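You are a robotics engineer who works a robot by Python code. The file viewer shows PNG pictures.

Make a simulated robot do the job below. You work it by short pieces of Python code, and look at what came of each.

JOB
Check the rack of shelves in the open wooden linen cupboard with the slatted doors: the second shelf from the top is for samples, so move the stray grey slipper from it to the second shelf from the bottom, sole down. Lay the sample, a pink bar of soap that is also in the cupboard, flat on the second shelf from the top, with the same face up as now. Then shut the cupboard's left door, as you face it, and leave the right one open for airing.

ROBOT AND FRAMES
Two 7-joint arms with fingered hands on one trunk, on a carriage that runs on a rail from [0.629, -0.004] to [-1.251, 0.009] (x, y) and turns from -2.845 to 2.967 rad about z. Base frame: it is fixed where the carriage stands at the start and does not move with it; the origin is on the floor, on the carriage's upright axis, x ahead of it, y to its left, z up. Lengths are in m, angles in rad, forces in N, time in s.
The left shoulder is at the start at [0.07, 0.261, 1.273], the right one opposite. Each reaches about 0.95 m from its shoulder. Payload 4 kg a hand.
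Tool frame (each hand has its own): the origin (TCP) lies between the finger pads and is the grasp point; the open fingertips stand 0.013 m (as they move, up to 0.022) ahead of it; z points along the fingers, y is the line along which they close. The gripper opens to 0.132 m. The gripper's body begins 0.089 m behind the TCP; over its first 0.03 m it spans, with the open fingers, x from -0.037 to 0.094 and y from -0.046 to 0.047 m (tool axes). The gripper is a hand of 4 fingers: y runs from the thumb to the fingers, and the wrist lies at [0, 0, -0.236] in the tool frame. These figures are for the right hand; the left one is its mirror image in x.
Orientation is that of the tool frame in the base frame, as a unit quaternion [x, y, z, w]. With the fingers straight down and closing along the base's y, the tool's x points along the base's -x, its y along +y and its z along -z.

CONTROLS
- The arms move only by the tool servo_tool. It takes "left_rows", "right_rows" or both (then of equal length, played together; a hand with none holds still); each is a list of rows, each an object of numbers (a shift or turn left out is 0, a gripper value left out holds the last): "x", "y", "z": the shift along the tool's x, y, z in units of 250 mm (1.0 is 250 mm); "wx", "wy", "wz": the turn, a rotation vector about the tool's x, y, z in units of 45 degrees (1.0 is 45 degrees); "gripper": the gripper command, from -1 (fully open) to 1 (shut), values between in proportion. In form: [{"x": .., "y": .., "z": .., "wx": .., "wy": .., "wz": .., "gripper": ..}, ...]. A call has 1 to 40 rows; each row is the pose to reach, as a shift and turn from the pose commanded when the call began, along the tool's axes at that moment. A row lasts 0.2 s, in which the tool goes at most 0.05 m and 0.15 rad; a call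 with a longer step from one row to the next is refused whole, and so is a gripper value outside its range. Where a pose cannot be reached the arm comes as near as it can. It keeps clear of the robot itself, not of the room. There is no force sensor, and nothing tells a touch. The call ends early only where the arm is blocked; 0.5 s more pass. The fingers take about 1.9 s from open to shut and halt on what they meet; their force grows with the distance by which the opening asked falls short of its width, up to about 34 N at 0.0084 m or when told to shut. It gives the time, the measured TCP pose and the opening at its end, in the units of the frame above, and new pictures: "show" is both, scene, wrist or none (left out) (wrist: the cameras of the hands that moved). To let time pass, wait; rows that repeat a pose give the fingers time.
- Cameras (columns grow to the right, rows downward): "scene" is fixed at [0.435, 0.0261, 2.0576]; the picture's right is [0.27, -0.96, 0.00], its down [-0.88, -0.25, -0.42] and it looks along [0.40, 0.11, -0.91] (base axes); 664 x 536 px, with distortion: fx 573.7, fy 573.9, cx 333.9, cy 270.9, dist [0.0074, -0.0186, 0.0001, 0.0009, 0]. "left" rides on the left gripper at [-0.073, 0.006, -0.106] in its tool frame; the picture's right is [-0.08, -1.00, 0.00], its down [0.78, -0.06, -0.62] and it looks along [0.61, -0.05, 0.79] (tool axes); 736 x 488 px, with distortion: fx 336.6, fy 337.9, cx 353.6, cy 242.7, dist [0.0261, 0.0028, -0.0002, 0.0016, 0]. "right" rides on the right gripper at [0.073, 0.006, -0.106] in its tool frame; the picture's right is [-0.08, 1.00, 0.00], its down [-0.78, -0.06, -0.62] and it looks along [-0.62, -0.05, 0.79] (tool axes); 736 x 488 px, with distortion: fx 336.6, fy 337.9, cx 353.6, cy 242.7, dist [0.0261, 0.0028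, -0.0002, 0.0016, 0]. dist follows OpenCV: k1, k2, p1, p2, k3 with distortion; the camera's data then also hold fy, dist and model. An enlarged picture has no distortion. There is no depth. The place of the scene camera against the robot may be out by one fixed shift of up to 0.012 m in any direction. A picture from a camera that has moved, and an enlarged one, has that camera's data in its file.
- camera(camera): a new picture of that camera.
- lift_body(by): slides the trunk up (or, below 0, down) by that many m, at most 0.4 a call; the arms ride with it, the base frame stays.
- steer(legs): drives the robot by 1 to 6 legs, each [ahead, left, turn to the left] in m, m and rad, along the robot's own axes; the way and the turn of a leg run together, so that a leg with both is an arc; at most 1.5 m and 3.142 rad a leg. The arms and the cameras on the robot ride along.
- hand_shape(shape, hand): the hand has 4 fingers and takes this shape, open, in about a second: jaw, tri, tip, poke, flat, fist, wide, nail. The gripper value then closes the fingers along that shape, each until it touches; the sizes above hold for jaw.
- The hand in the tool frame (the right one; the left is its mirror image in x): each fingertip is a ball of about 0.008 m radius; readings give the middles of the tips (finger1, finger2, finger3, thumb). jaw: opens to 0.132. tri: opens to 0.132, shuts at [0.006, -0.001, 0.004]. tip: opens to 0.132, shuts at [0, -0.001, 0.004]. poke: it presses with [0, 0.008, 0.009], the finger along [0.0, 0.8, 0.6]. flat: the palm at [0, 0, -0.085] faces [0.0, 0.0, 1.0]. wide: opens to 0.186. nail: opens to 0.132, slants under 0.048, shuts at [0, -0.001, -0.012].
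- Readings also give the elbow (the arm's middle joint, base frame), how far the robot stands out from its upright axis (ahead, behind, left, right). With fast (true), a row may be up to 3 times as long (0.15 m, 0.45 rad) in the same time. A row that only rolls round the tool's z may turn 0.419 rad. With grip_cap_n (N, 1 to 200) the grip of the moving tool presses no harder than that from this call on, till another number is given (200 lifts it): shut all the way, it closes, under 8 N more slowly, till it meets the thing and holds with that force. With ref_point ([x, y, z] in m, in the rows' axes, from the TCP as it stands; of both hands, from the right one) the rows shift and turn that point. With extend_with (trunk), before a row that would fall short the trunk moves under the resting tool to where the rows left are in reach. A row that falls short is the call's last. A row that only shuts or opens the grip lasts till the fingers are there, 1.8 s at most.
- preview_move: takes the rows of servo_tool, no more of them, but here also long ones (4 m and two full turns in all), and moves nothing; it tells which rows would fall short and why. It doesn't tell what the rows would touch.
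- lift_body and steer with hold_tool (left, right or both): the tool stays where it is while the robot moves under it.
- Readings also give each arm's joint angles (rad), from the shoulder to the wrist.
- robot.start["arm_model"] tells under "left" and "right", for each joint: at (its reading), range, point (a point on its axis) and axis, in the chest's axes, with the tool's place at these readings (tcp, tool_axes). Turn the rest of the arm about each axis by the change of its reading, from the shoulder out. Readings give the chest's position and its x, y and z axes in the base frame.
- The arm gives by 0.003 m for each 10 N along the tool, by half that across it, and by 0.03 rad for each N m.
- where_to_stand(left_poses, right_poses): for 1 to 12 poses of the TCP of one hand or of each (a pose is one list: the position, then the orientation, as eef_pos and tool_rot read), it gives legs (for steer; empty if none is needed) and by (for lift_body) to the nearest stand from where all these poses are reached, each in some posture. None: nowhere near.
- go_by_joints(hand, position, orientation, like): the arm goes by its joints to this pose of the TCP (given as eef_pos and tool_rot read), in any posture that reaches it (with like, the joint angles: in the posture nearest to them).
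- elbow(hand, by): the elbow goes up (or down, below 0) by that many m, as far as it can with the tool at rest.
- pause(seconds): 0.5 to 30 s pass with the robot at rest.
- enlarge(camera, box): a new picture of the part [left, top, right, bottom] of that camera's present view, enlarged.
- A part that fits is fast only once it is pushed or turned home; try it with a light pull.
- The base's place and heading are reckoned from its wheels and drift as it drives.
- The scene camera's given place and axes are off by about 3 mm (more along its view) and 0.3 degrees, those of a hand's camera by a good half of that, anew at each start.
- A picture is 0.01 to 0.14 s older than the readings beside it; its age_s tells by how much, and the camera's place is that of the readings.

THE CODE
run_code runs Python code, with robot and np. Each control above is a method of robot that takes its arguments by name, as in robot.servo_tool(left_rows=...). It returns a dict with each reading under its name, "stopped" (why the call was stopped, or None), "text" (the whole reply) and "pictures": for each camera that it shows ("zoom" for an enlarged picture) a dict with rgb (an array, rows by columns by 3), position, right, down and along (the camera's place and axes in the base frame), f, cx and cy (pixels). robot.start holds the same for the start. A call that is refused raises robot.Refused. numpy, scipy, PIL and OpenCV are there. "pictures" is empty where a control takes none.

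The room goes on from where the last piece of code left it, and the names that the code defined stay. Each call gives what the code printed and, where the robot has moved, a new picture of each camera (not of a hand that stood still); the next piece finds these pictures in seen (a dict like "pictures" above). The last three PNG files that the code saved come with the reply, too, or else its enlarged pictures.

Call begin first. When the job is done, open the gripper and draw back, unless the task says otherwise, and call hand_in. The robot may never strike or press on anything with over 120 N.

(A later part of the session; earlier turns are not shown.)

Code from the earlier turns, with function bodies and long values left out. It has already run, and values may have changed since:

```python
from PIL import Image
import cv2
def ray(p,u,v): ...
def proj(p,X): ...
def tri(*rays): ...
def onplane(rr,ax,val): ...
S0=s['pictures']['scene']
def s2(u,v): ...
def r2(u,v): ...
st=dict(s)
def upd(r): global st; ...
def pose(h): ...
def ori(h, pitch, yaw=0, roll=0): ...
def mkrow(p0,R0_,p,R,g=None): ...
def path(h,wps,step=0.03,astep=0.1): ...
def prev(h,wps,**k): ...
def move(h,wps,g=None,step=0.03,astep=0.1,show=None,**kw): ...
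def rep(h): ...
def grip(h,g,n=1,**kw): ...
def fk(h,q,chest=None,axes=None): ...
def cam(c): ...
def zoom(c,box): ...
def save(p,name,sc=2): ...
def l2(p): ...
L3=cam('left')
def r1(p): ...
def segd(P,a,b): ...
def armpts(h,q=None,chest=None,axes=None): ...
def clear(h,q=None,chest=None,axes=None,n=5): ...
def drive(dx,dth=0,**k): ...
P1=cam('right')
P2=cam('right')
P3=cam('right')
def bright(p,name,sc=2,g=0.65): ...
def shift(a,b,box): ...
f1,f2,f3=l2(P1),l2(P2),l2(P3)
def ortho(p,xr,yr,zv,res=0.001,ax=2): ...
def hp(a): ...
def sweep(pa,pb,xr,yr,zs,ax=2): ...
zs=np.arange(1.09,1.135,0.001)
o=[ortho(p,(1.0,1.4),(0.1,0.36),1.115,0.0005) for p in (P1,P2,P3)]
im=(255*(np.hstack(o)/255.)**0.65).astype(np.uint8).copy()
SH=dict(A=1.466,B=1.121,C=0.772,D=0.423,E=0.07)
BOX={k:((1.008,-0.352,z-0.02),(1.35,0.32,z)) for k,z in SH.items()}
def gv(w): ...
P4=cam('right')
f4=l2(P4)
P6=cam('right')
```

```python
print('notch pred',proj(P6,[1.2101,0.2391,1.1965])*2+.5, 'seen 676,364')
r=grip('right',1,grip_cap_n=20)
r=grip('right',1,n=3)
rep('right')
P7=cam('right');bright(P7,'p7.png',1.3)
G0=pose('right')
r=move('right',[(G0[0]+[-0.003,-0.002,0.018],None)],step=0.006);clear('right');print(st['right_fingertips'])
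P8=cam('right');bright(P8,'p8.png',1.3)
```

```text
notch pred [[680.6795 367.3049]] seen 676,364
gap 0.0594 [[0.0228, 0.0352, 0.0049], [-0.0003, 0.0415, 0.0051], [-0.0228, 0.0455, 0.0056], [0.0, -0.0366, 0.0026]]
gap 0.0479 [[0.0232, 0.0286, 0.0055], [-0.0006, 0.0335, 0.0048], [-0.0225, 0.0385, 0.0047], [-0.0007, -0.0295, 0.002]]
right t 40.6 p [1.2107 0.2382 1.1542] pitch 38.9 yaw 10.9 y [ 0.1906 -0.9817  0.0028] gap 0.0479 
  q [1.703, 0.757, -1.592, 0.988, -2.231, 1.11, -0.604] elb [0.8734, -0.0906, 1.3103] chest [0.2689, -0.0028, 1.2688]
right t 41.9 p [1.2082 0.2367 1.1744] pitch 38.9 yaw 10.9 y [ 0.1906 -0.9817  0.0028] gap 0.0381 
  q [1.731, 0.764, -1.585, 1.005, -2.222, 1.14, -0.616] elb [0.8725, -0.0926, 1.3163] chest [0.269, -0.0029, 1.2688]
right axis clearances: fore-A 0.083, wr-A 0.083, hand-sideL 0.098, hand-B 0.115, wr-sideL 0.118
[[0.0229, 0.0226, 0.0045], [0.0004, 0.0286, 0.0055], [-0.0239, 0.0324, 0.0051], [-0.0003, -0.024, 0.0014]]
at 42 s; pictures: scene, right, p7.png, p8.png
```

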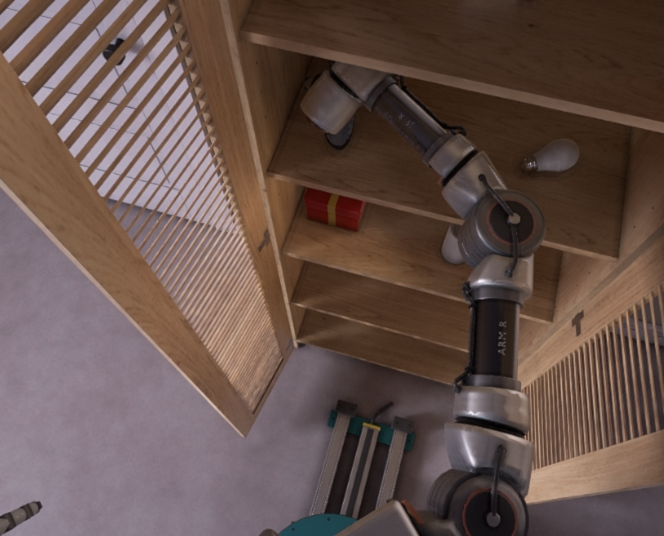

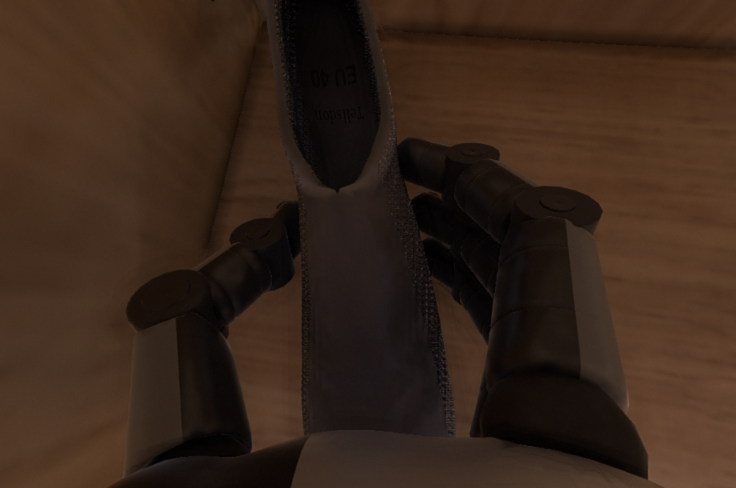

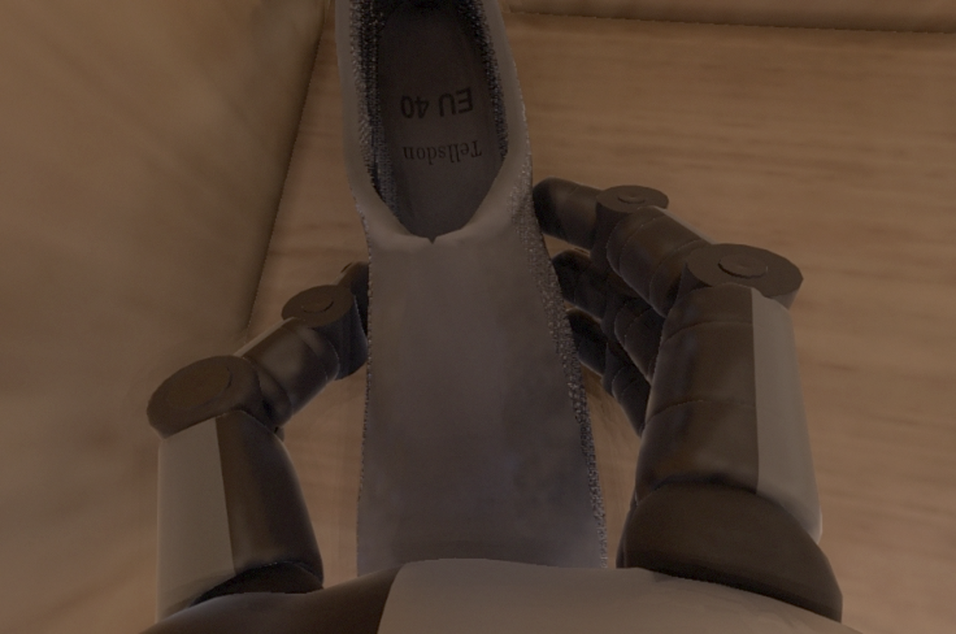

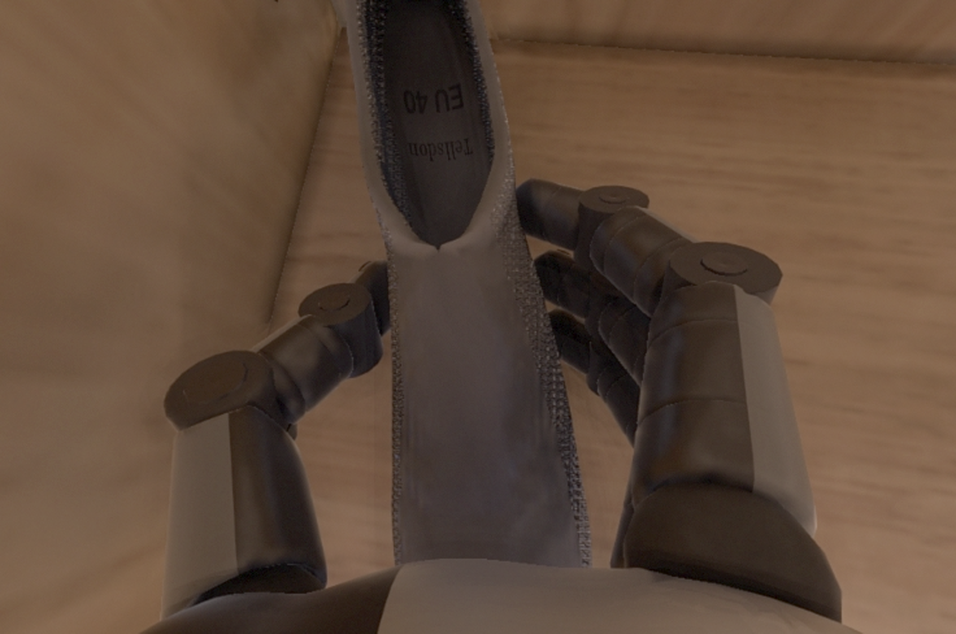

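```python
r=grip('right',1,n=3,grip_cap_n=10)
upd(robot.pause(seconds=2));print(st['right_finger_gap'],st['right_fingertips'])
upd(robot.pause(seconds=2));print(st['right_finger_gap'],st['right_fingertips'])
P9=cam('right');bright(P9,'p9.png',1.3)
```

```text
gap 0.0358 [[0.023, 0.0217, 0.005], [-0.0001, 0.0277, 0.0054], [-0.0239, 0.0324, 0.0051], [0.0003, -0.0234, 0.0029]]
0.0358 [[0.023, 0.0217, 0.005], [-0.0004, 0.0298, 0.0046], [-0.0239, 0.0324, 0.0051], [0.0003, -0.0234, 0.0029]]
0.0353 [[0.023, 0.0217, 0.005], [-0.0004, 0.0298, 0.0046], [-0.0239, 0.0324, 0.0051], [0.0003, -0.0234, 0.0029]]
at 47 s; pictures: scene, p9.png
```

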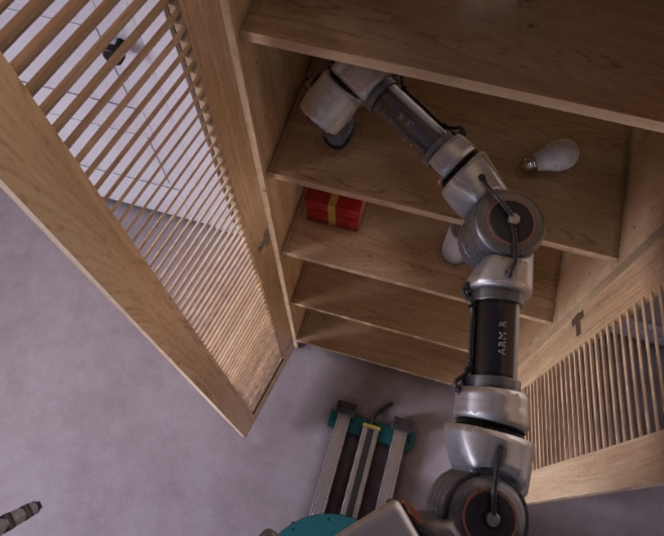

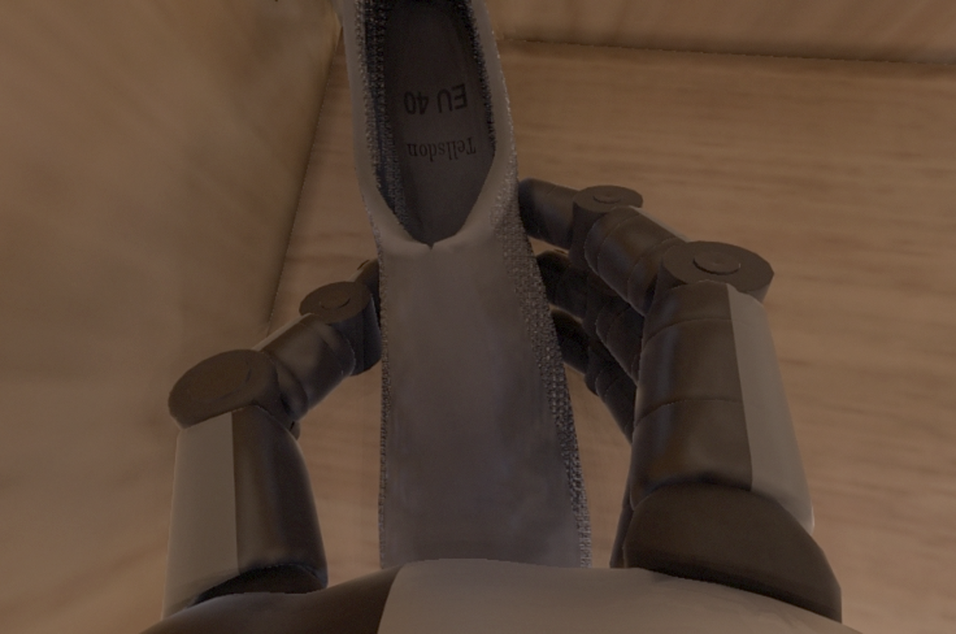

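```python
r=move('right',[([1.17,0.21,1.178],None),([1.10,0.20,1.178],None)],step=0.015);clear('right')
r=drive(-0.28);rep('right');clear('right')
P10=cam('right')
```

```text
right t 49.1 p [1.0999 0.1992 1.1788] pitch 38.8 yaw 11.0 y [ 0.1914 -0.9815  0.0012] gap 0.035 
  q [1.826, 0.949, -1.648, 1.543, -2.26, 1.377, -0.342] elb [0.8762, -0.1629, 1.3267] chest [0.269, -0.002, 1.268]
right axis clearances: fore-A 0.085, wr-A 0.085, hand-B 0.121, elb2-A 0.133, hand-sideL 0.135
base [-0.0157, 0.0029, 0.795] [-0.0122, 0.0, 1.2672]
{}
right t 51.2 p [0.818  0.2048 1.1762] pitch 39.3 yaw 10.9 y [ 0.1907 -0.9816  0.0022] gap 0.0355 
  q [1.824, 0.948, -1.648, 1.539, -2.258, 1.377, -0.344] elb [0.5885, -0.1622, 1.3276] chest [-0.0122, 0.0, 1.2672]
right axis clearances: hand-doorL 0.193, elbow-doorR 0.209, upper-doorR 0.209, wr-doorL 0.226, fore-doorL 0.234
at 51 s; pictures: scene, right, left
```

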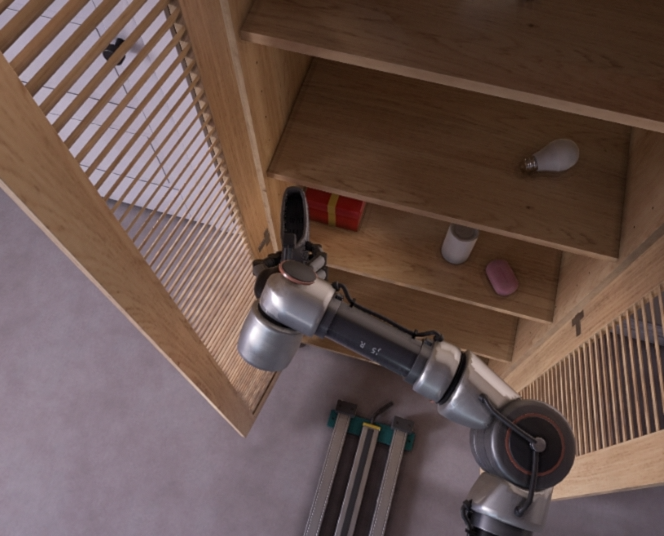

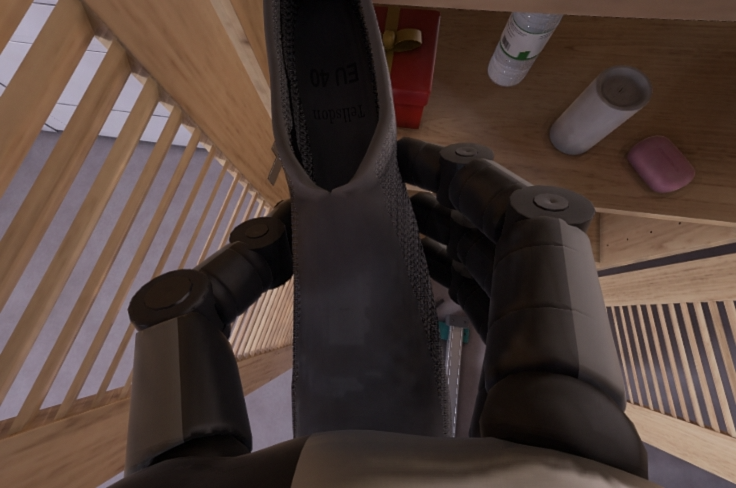

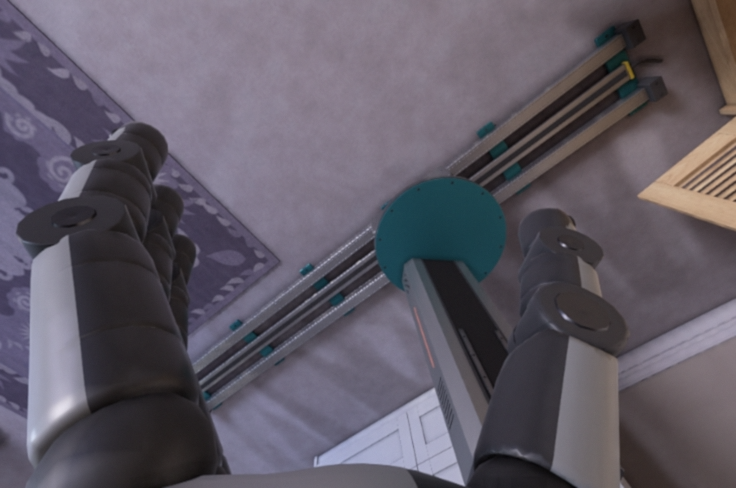

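```python
hx=onplane(ray(seen['scene'],295,187),2,1.19);print('heel',hx)
if hx[0]<0.985:
    upd(robot.lift_body(by=-0.33));rep('right')
    P11=cam('right')
    upd(robot.lift_body(by=-0.35));rep('right');rep('left')
    P12=cam('right');bright(P12,'p12.png',2,0.8)
```

```text
heel [0.9558 0.2442 1.19  ]
right t 55.6 p [0.8162 0.205  0.8486] pitch 39.1 yaw 10.9 y [ 0.1923 -0.9813  0.0034] gap 0.0355 
  q [1.817, 0.949, -1.637, 1.539, -2.262, 1.379, -0.347] elb [0.5914, -0.1606, 0.9971] chest [-0.0145, -0.0003, 0.9389]
right t 60.5 p [0.8153 0.2044 0.4999] pitch 39.1 yaw 11.1 y [ 0.1932 -0.9812  0.0016] gap 0.0336 
  q [1.819, 0.949, -1.642, 1.541, -2.262, 1.375, -0.344] elb [0.5901, -0.1603, 0.6462] chest [-0.0145, 0.0004, 0.5903]
left t 60.5 p [0.007  0.5082 0.4726] pitch 75.3 yaw 45.4 y [-0.7167  0.6974 -0.0015] gap 0.1322 
  q [2.421, 1.372, -2.072, 2.309, -1.431, 1.555, -0.663] elb [-0.356, 0.5422, 0.6567] chest [-0.0145, 0.0004, 0.5903]
at 61 s; pictures: scene, right, left, p12.png
```

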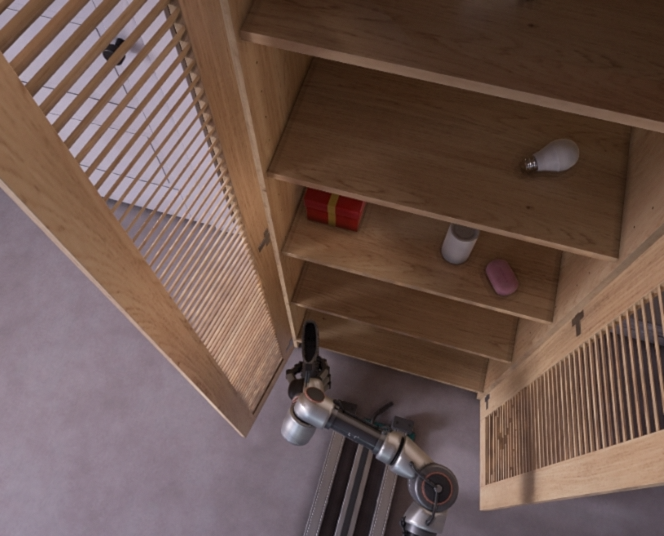

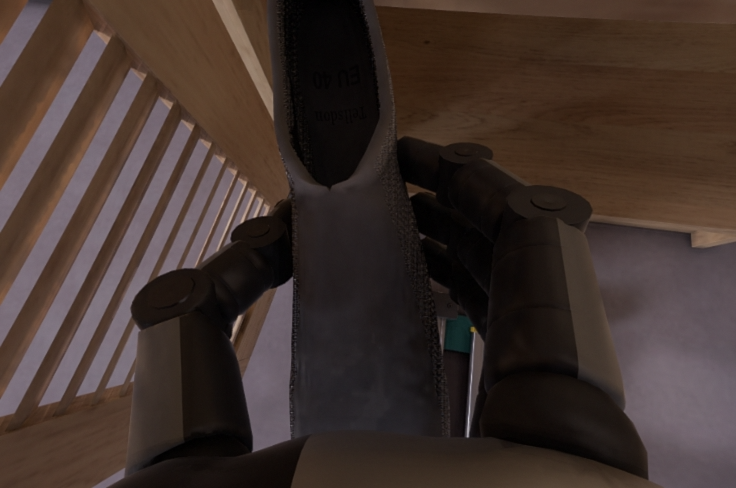

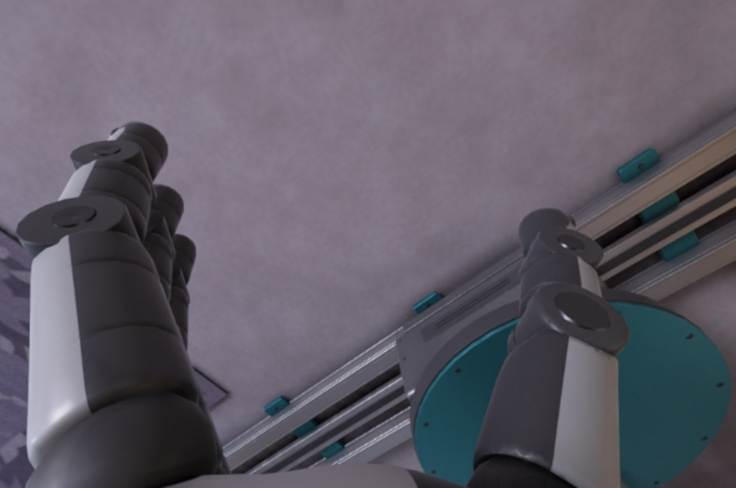

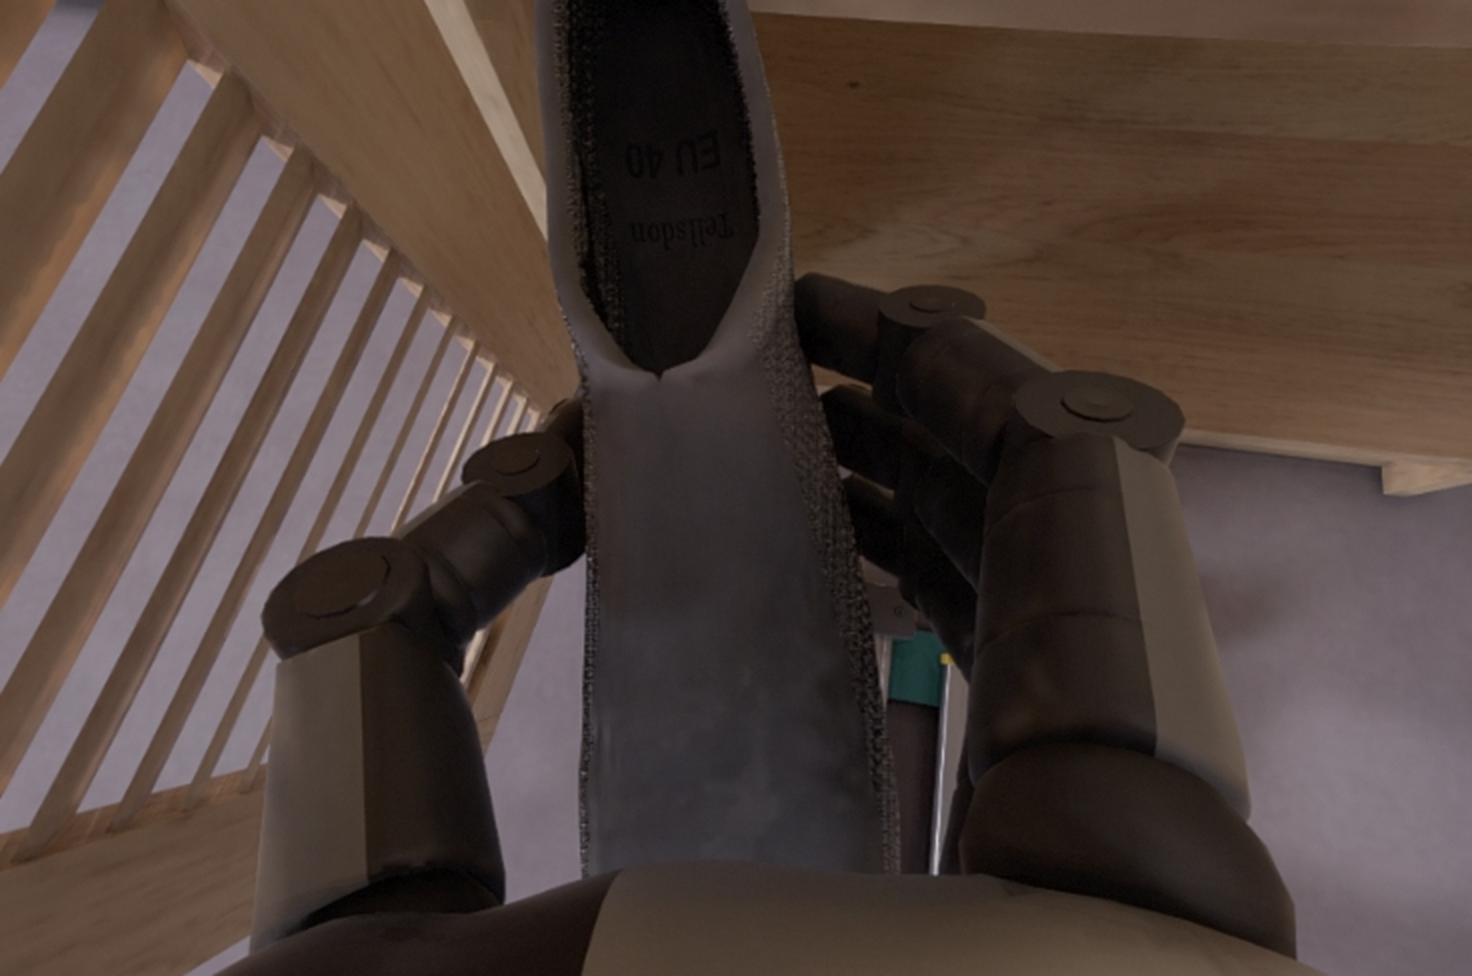

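```python
RG=G0[1]
r=move('right',[([0.85,0.19,0.57],ori('right',8,11))],step=0.02,astep=0.07);clear('right')
P13=cam('right');bright(P13,'p13.png',2,0.8)
print('D edge from P12 at x=1.008 (lower edge)',onplane(l2(P12)(1000,24),0,1.008),onplane(l2(P12)(1450,46),0,1.008))
print('E edge',onplane(l2(P12)(1250,438),0,1.008))
```

```text
right t 62.5 p [0.8488 0.1904 0.5679] pitch 8.0 yaw 11.0 y [ 0.1909 -0.9816  0.005 ] gap 0.0336 
  q [1.82, 1.018, -1.7, 1.761, -2.841, 1.356, -0.096] elb [0.5899, -0.1854, 0.6419] chest [-0.0144, 0.0004, 0.5903]
right axis clearances: elbow-doorR 0.186, upper-doorR 0.186, hand-doorL 0.209, elb2-doorR 0.215, wr-doorL 0.250
D edge from P12 at x=1.008 (lower edge) [1.008  0.1304 0.4119] [ 1.008  -0.014   0.4098]
E edge [ 1.008  -0.2033  0.0411]
at 63 s; pictures: scene, right, p13.png
```

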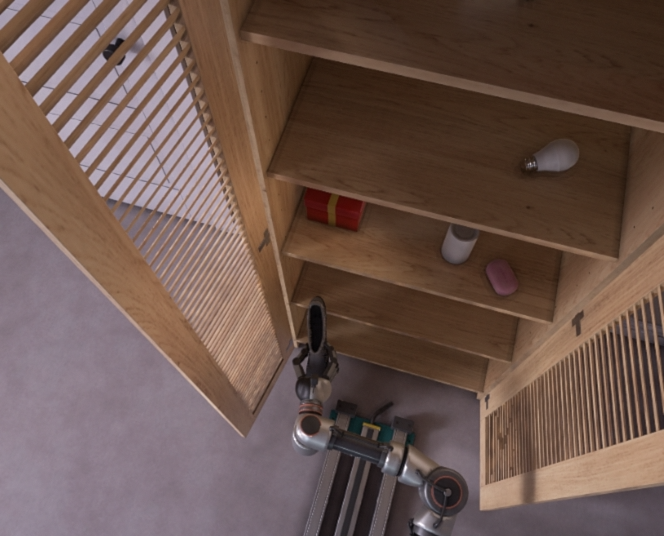

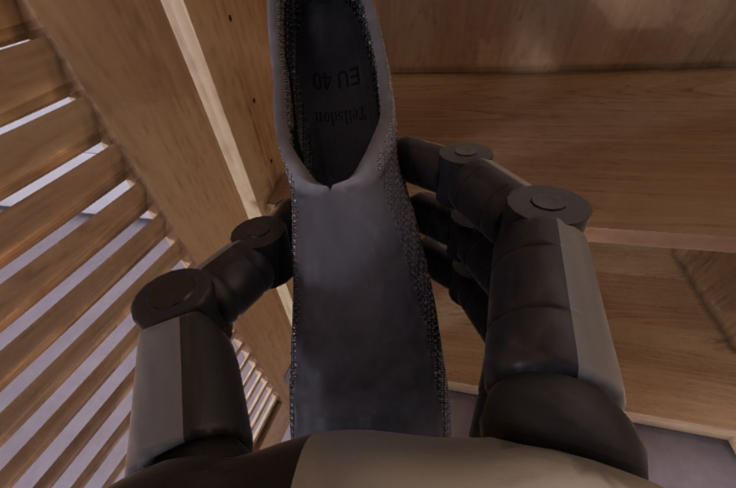

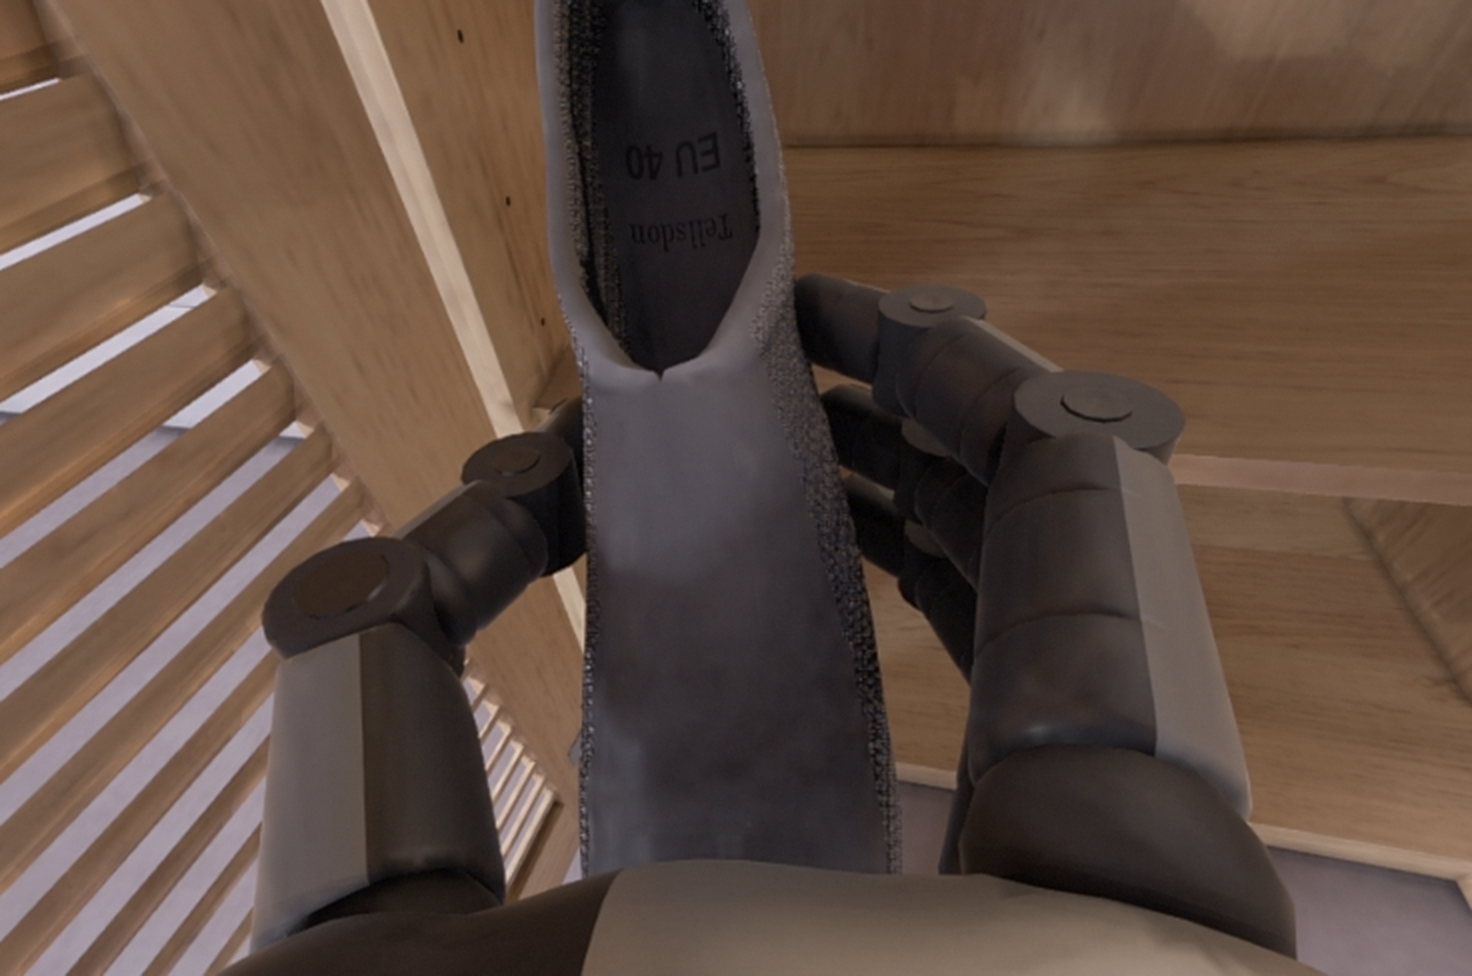

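```python
f13=l2(P13);f12=l2(P12)
def planes_line(f,a,b):
    o,r1_=f(*a);_,r2_=f(*b);n=np.cross(r1_,r2_);n/=np.linalg.norm(n);return n,n@o
def line_at(pl1,pl2,y):
    return np.linalg.solve(np.array([pl1[0],pl2[0],[0,1,0]]),[pl1[1],pl2[1],y])
print('lower front edge',line_at(planes_line(f13,(1200,485),(1450,503)),planes_line(f12,(800,13),(1450,46)),0.0))
for a in [(1200,456),(1450,471),(1200,485),(1450,503)]: print(a,onplane(f13(*a),0,1.008))
for a in [(800,146),(1100,146),(1450,135)]: print(a,onplane(f13(*a),0,1.345))
print('B front top edge P1',[onplane(f1(*a),2,1.121) for a in [(600,622),(950,668),(1400,720)]])
print('B back',[onplane(f4(*a),2,1.121) for a in [(830,201),(1450,234)]],[onplane(f1(*a),2,1.121) for a in [(650,163),(1450,165)]],[onplane(l2(P6)(*a),2,1.121) for a in [(870,24),(1450,50)]])
print('E top edge',[onplane(f13(*a),0,1.008) for a in [(920,767),(1300,828),(1450,858)]], line_at(planes_line(f13,(920,767),(1450,858)),planes_line(f12,(1190,432),(1450,460)),-0.1))
```

```text
lower front edge [1.0894 0.     0.3349]
(1200, 456) [1.008  0.0095 0.4302]
(1450, 471) [ 1.008  -0.0794  0.4302]
(1200, 485) [1.008  0.0024 0.4126]
(1450, 503) [ 1.008  -0.0901  0.4121]
(800, 146) [1.345 0.215 0.441]
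(1100, 146) [ 1.345  -0.0112  0.4367]
(1450, 135) [ 1.345  -0.2267  0.4365]
B front top edge P1 [array([1.0051, 0.1773, 1.121 ]), array([1.0027, 0.0459, 1.121 ]), array([ 1.0036, -0.0906,  1.121 ])]
B back [array([1.3468, 0.2139, 1.121 ]), array([1.3435, 0.0055, 1.121 ])] [array([1.3497, 0.2282, 1.121 ]), array([ 1.3398, -0.2407,  1.121 ])] [array([1.3466, 0.214 , 1.121 ]), array([1.3461, 0.0711, 1.121 ])]
E top edge [array([1.008 , 0.0737, 0.0572]), array([ 1.008 , -0.2032,  0.0584]), array([ 1.008 , -0.2991,  0.0507])] [ 0.9354 -0.1     0.2255]
at 63 s; pictures: none, as the robot has not moved
```

```python
SH=dict(A=1.467,B=1.122,C=0.778,D=0.434,E=0.09)
for k,z_ in SH.items(): BOX[k]=((1.004,-0.352,z_-0.018),(1.35,0.32,z_))
r=move('right',[([0.83,0.18,0.492],RG)],step=0.02,astep=0.07);clear('right')
r=drive(0.24);rep('right');clear('right')
P14=cam('right')
r=move('right',[([1.18,0.16,0.489],RG)],step=0.015);clear('right')
P15=cam('right');bright(P15,'p15.png',2,0.65)
zs2=np.arange(0.41,0.46,0.001)
print(sweep(P14,P15,(1.2,1.25),(-0.03,0.06),zs2),sweep(P13,P15,(1.22,1.32),(-0.03,0.07),zs2))
```

```text
right t 64.5 p [0.8313 0.1801 0.4927] pitch 38.9 yaw 11.1 y [ 0.1879 -0.9822 -0.0052] gap 0.0335 
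  q [1.798, 1.011, -1.627, 1.552, -2.272, 1.342, -0.374] elb [0.5887, -0.1843, 0.6388] chest [-0.0145, 0.0004, 0.5903]
right axis clearances: elbow-doorR 0.189, upper-doorR 0.189, hand-doorL 0.216, elb2-doorR 0.218, wr-doorL 0.248
base [0.2231, -0.0008, 0.803] [0.2242, -0.0016, 0.5898]
{}
right t 66.5 p [1.0688 0.1829 0.4915] pitch 38.8 yaw 11.4 y [ 0.1941 -0.981  -0.0041] gap 0.0335 
  q [1.798, 1.012, -1.627, 1.553, -2.274, 1.34, -0.374] elb [0.8266, -0.1833, 0.6377] chest [0.2242, -0.0016, 0.5898]
right axis clearances: fore-C 0.104, wr-C 0.104, hand-D 0.122, hand-sideL 0.152, elb2-C 0.160
right t 68.5 p [1.1796 0.1596 0.4902] pitch 38.9 yaw 11.0 y [ 0.1958 -0.9806  0.0056] gap 0.0335 
  q [1.738, 0.965, -1.588, 1.143, -2.201, 1.108, -0.672] elb [0.8319, -0.1593, 0.6292] chest [0.2245, -0.0017, 0.5894]
right axis clearances: fore-C 0.082, wr-C 0.082, hand-D 0.119, hand-C 0.121, elb2-C 0.145
(np.float64(0.41), 0.07) (np.float64(0.456), 0.09)
at 68 s; pictures: scene, right, left, p15.png
```

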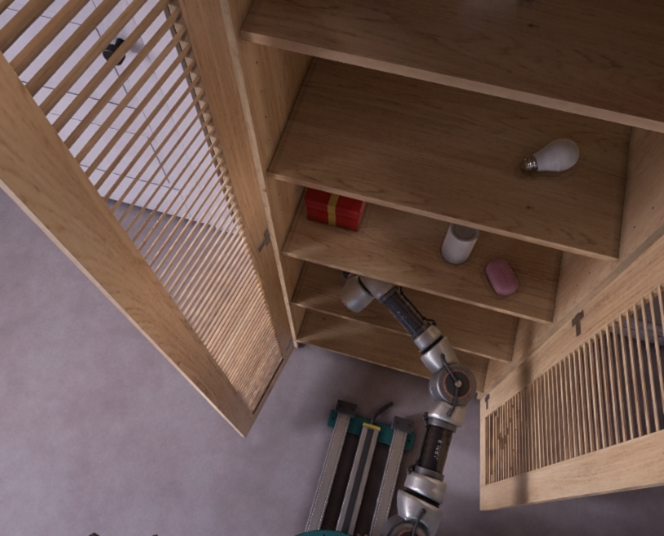

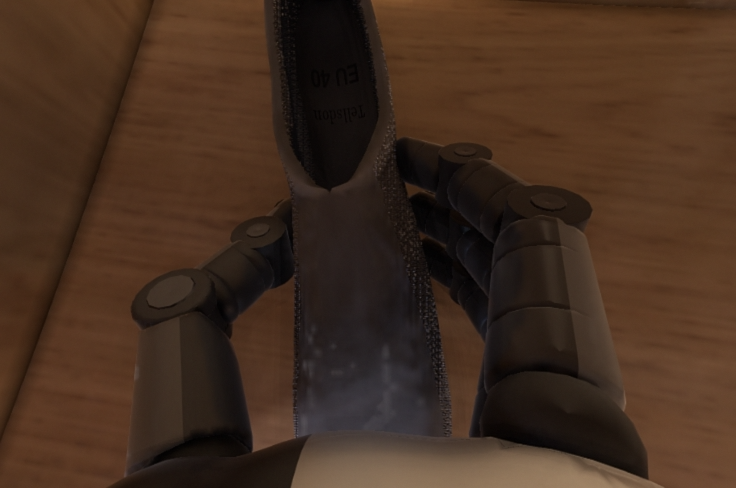

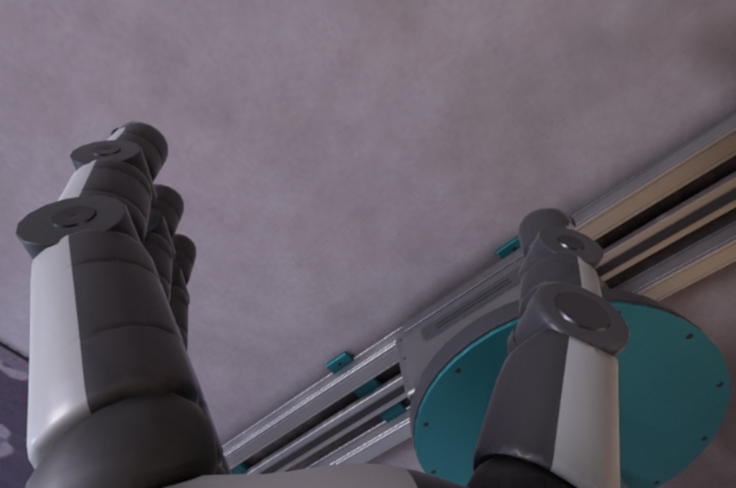

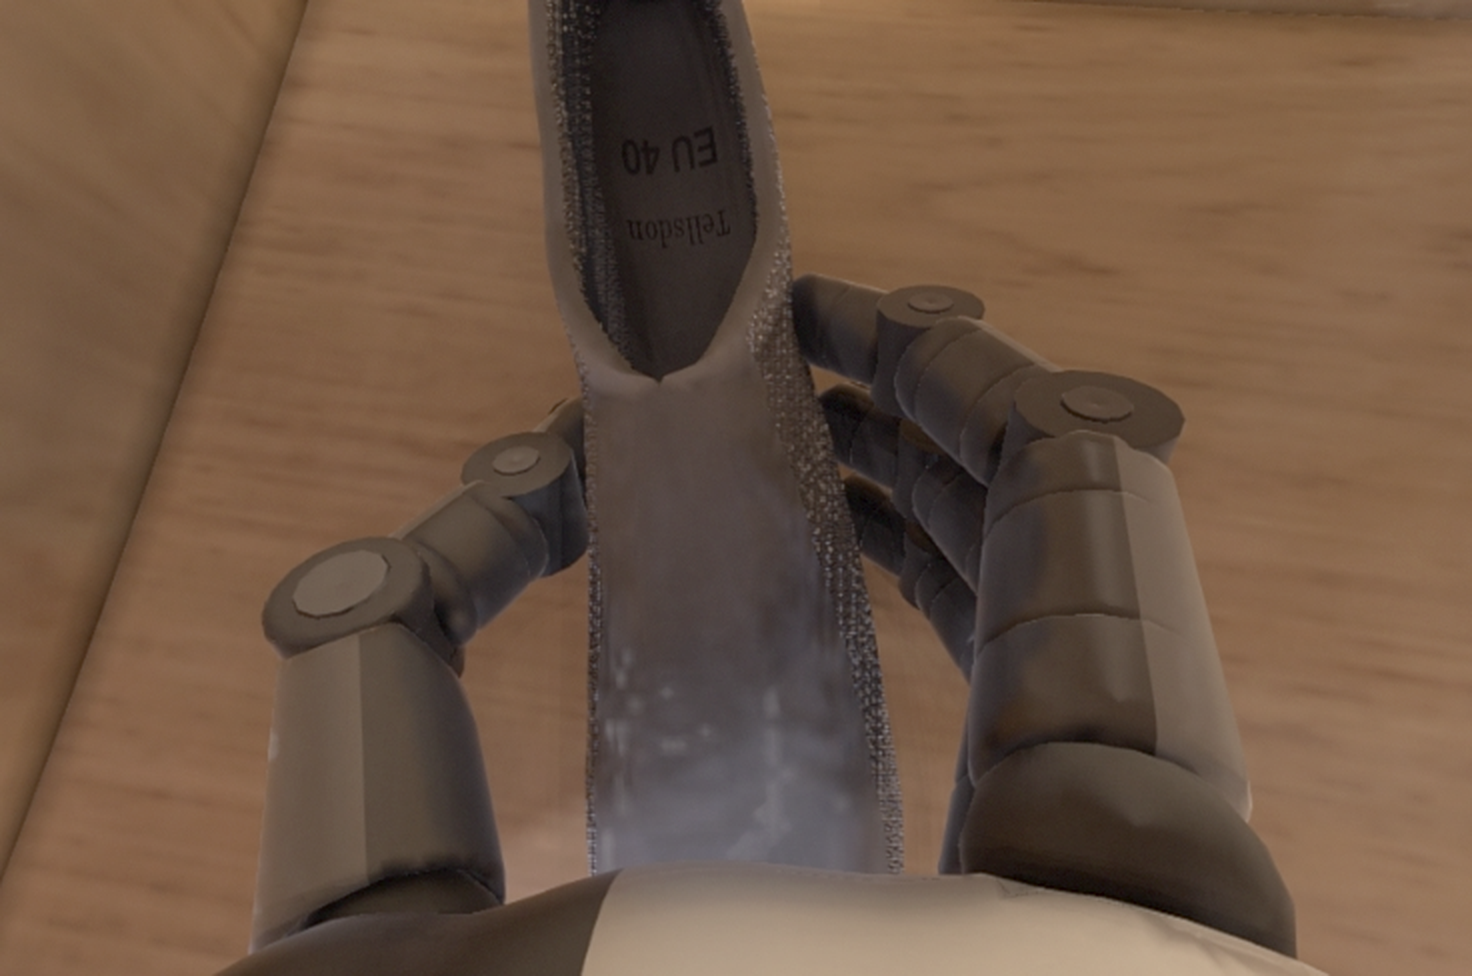

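```python
f15=l2(P15)
print('wall',[onplane(f15(*a),1,0.3195) for a in [(302,10),(160,440),(10,850)]],'back',onplane(f15(1450,18),0,1.346),onplane(f15(1100,7),0,1.346))
ref=P15
for z_ in (0.476,0.471,0.467):
    r=move('right',[([1.18,0.16,z_],RG)],step=0.005)
    p=cam('right');print('  slipper shift',shift(ref,p,(305,55,372,130)),shift(ref,p,(300,160,370,205)))
P16=p;bright(P16,'p16.png',1.5)
```

```text
wall [array([1.3221, 0.3195, 0.4371]), array([1.1747, 0.3195, 0.4379]), array([1.0695, 0.3195, 0.4388])] back [ 1.346  -0.025   0.4364] [1.346  0.0681 0.4362]
right t 69.6 p [1.1815 0.1608 0.4756] pitch 38.9 yaw 10.6 y [ 0.1863 -0.9825  0.0029] gap 0.0335 
  q [1.716, 0.962, -1.592, 1.141, -2.215, 1.093, -0.644] elb [0.8312, -0.1622, 0.6233] chest [0.2245, -0.0017, 0.5894]
  slipper shift (0.97, array([0.657 , 3.6806], dtype=float32)) (0.987, array([-0.8489, -4.368 ], dtype=float32))
right t 70.1 p [1.1794 0.1607 0.4752] pitch 38.8 yaw 11.0 y [ 0.1905 -0.9817 -0.0015] gap 0.0335 
  q [1.712, 0.969, -1.59, 1.152, -2.218, 1.087, -0.637] elb [0.8329, -0.1639, 0.6214] chest [0.2242, -0.0017, 0.5896]
  slipper shift (0.927, array([1.6787, 3.3814], dtype=float32)) (0.98, array([-5.1526, -6.4379], dtype=float32))
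right t 70.8 p [1.1791 0.1613 0.4743] pitch 38.6 yaw 10.7 y [ 0.195  -0.9807  0.0122] gap 0.0344 
  q [1.707, 0.963, -1.592, 1.147, -2.222, 1.086, -0.646] elb [0.8344, -0.1606, 0.6217] chest [0.2238, -0.0026, 0.5905]
  slipper shift (0.345, array([0.3725, 1.2281], dtype=float32)) (0.964, array([-21.7811,  -3.1348], dtype=float32))
at 71 s; pictures: scene, right, p16.png
```

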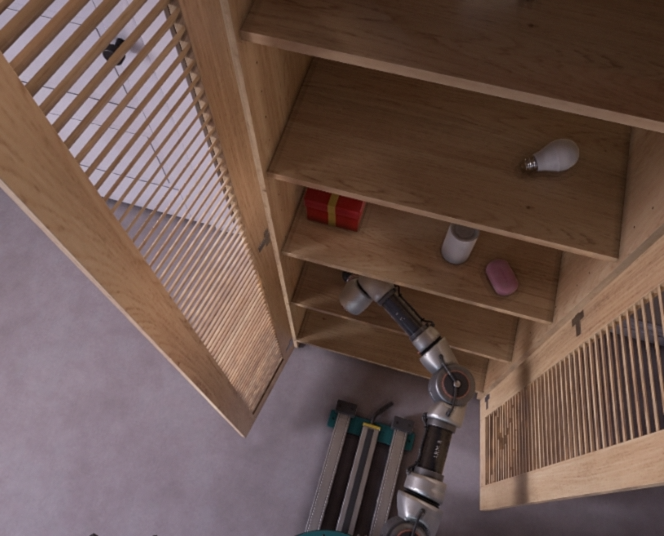

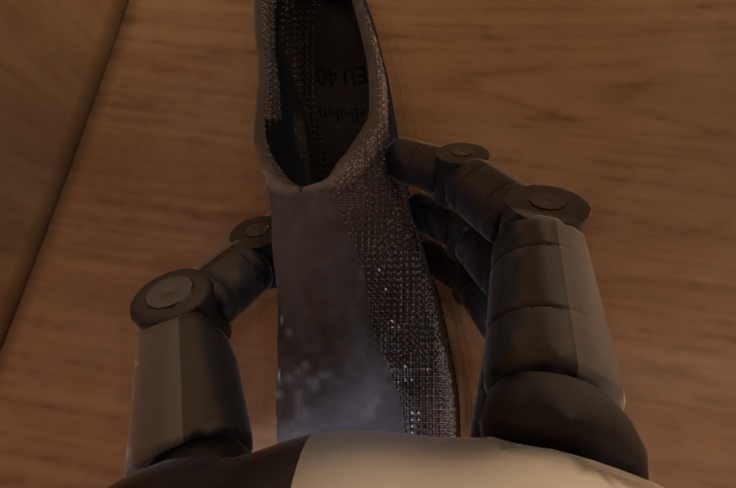

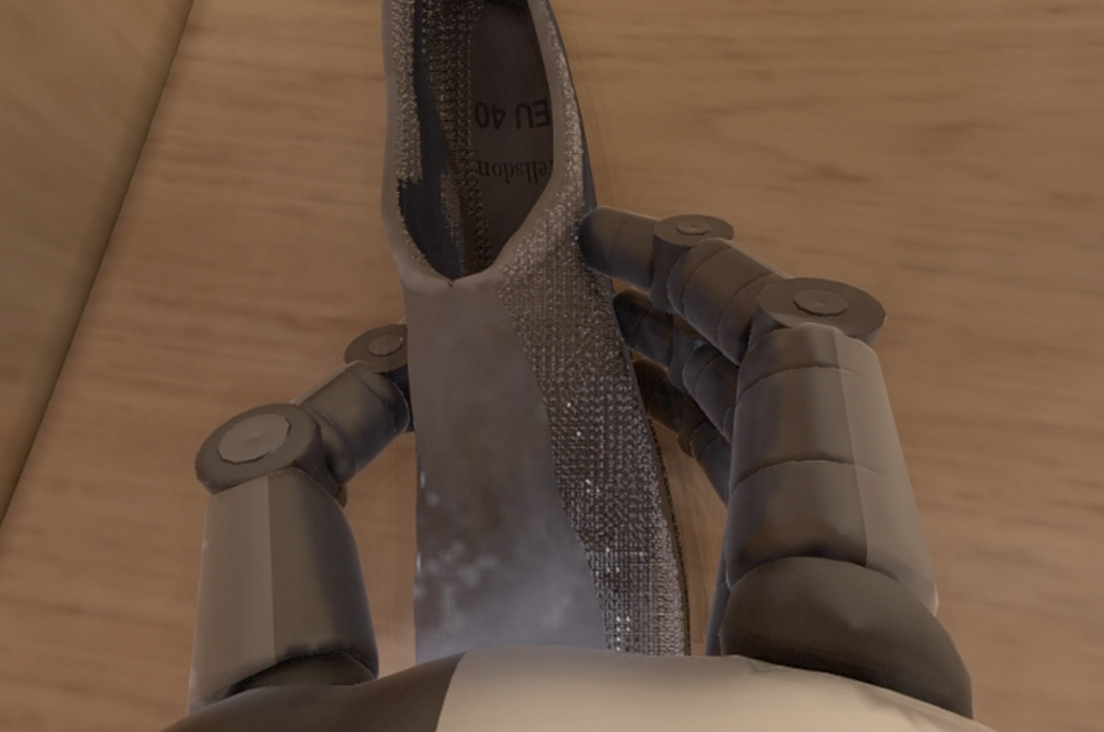

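```python
def nudge(h,d,n=3,g=None,**kw):
    p,R=pose(h);d=np.array(d,float)
    rows=[mkrow(p,R,p+d*(i+1)/n,R,g) for i in range(n)]
    r=upd(robot.servo_tool(**{h+'_rows':rows},**kw));rep(h);return r
nudge('right',[0,0,0.011])
P17=cam('right');bright(P17,'p17.png',1.3)
grip('right',gv(0.05),n=3)
P18=cam('right');bright(P18,'p18.png',1.3);rep('right')
```

```text
right t 71.9 p [1.1802 0.1604 0.4749] pitch 39.1 yaw 10.8 y [ 0.1915 -0.9815  0.0052] gap 0.0346 
  q [1.712, 0.967, -1.588, 1.145, -2.213, 1.094, -0.651] elb [0.8335, -0.1629, 0.6222] chest [0.2246, -0.002, 0.5896]
gap 0.0508 [[0.0231, 0.0281, 0.0052], [-0.0002, 0.0334, 0.0048], [-0.0228, 0.0412, 0.0055], [0.0004, -0.0328, 0.0034]]
right t 73.8 p [1.1803 0.1608 0.4751] pitch 39.1 yaw 10.7 y [ 0.1906 -0.9816  0.007 ] gap 0.0508 
  q [1.712, 0.965, -1.588, 1.143, -2.213, 1.094, -0.651] elb [0.8336, -0.1607, 0.6218] chest [0.2246, -0.002, 0.5897]
at 74 s; pictures: scene, right, p17.png, p18.png
```

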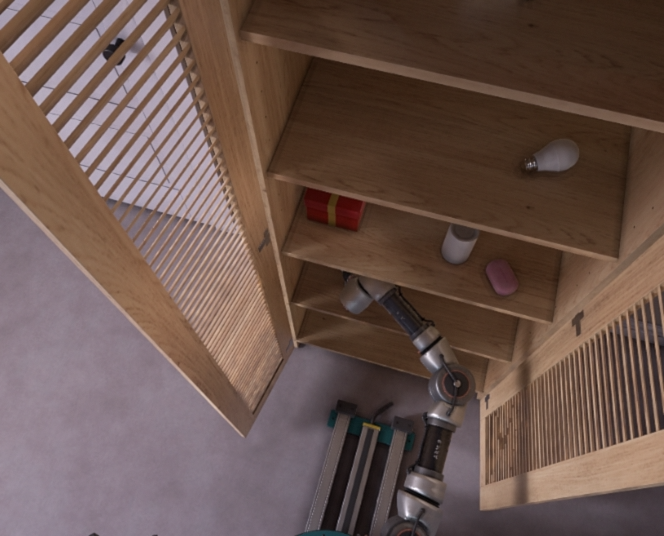

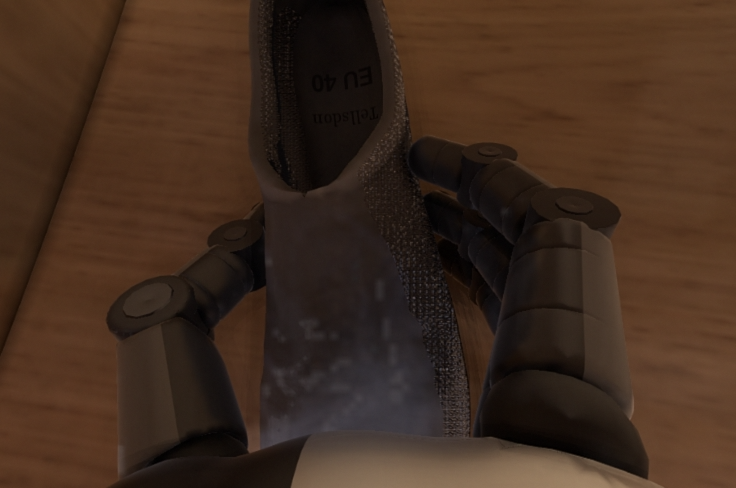

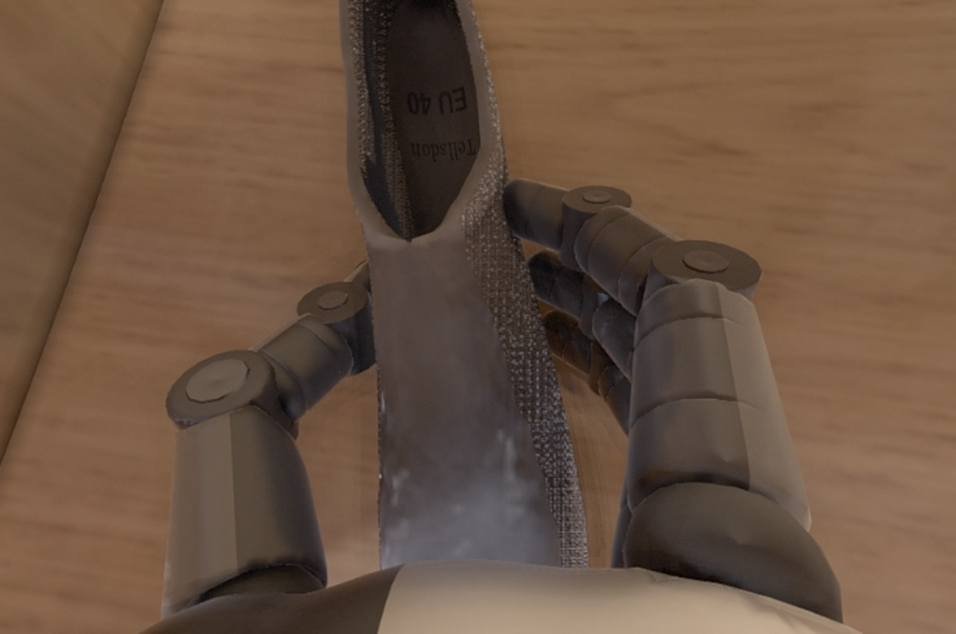

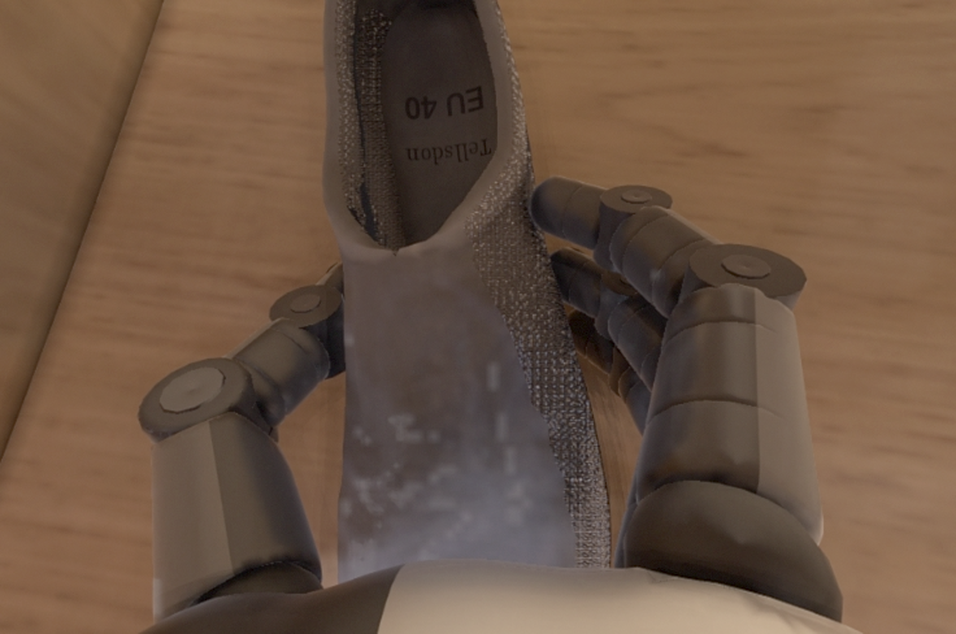

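```python
r=upd(robot.servo_tool(right_rows=[dict(gripper=float(gv(w))) for w in np.linspace(0.058,0.128,8)]));print(st['right_finger_gap'])
P19=cam('right');bright(P19,'p19.png',1.3)
r=move('right',[([1.165,0.157,0.505],ori('right',31,11)),([1.10,0.15,0.54],ori('right',22,11)),([1.02,0.15,0.56],ori('right',15,11))],step=0.015,astep=0.05);clear('right')
P20=cam('right');bright(P20,'p20.png',2)
```

```text
0.1266
right t 86.8 p [1.0193 0.1498 0.5599] pitch 14.8 yaw 10.9 y [ 0.1884 -0.9821 -0.0033] gap 0.1269 
  q [1.843, 1.138, -1.625, 2.005, -2.688, 1.529, -0.14] elb [0.8198, -0.2283, 0.6341] chest [0.2247, -0.0022, 0.5856]
right axis clearances: elbow-doorR 0.122, upper-doorR 0.122, elb2-doorR 0.150, hand-D 0.169, hand-C 0.193
at 87 s; pictures: scene, right, p19.png, p20.png
```

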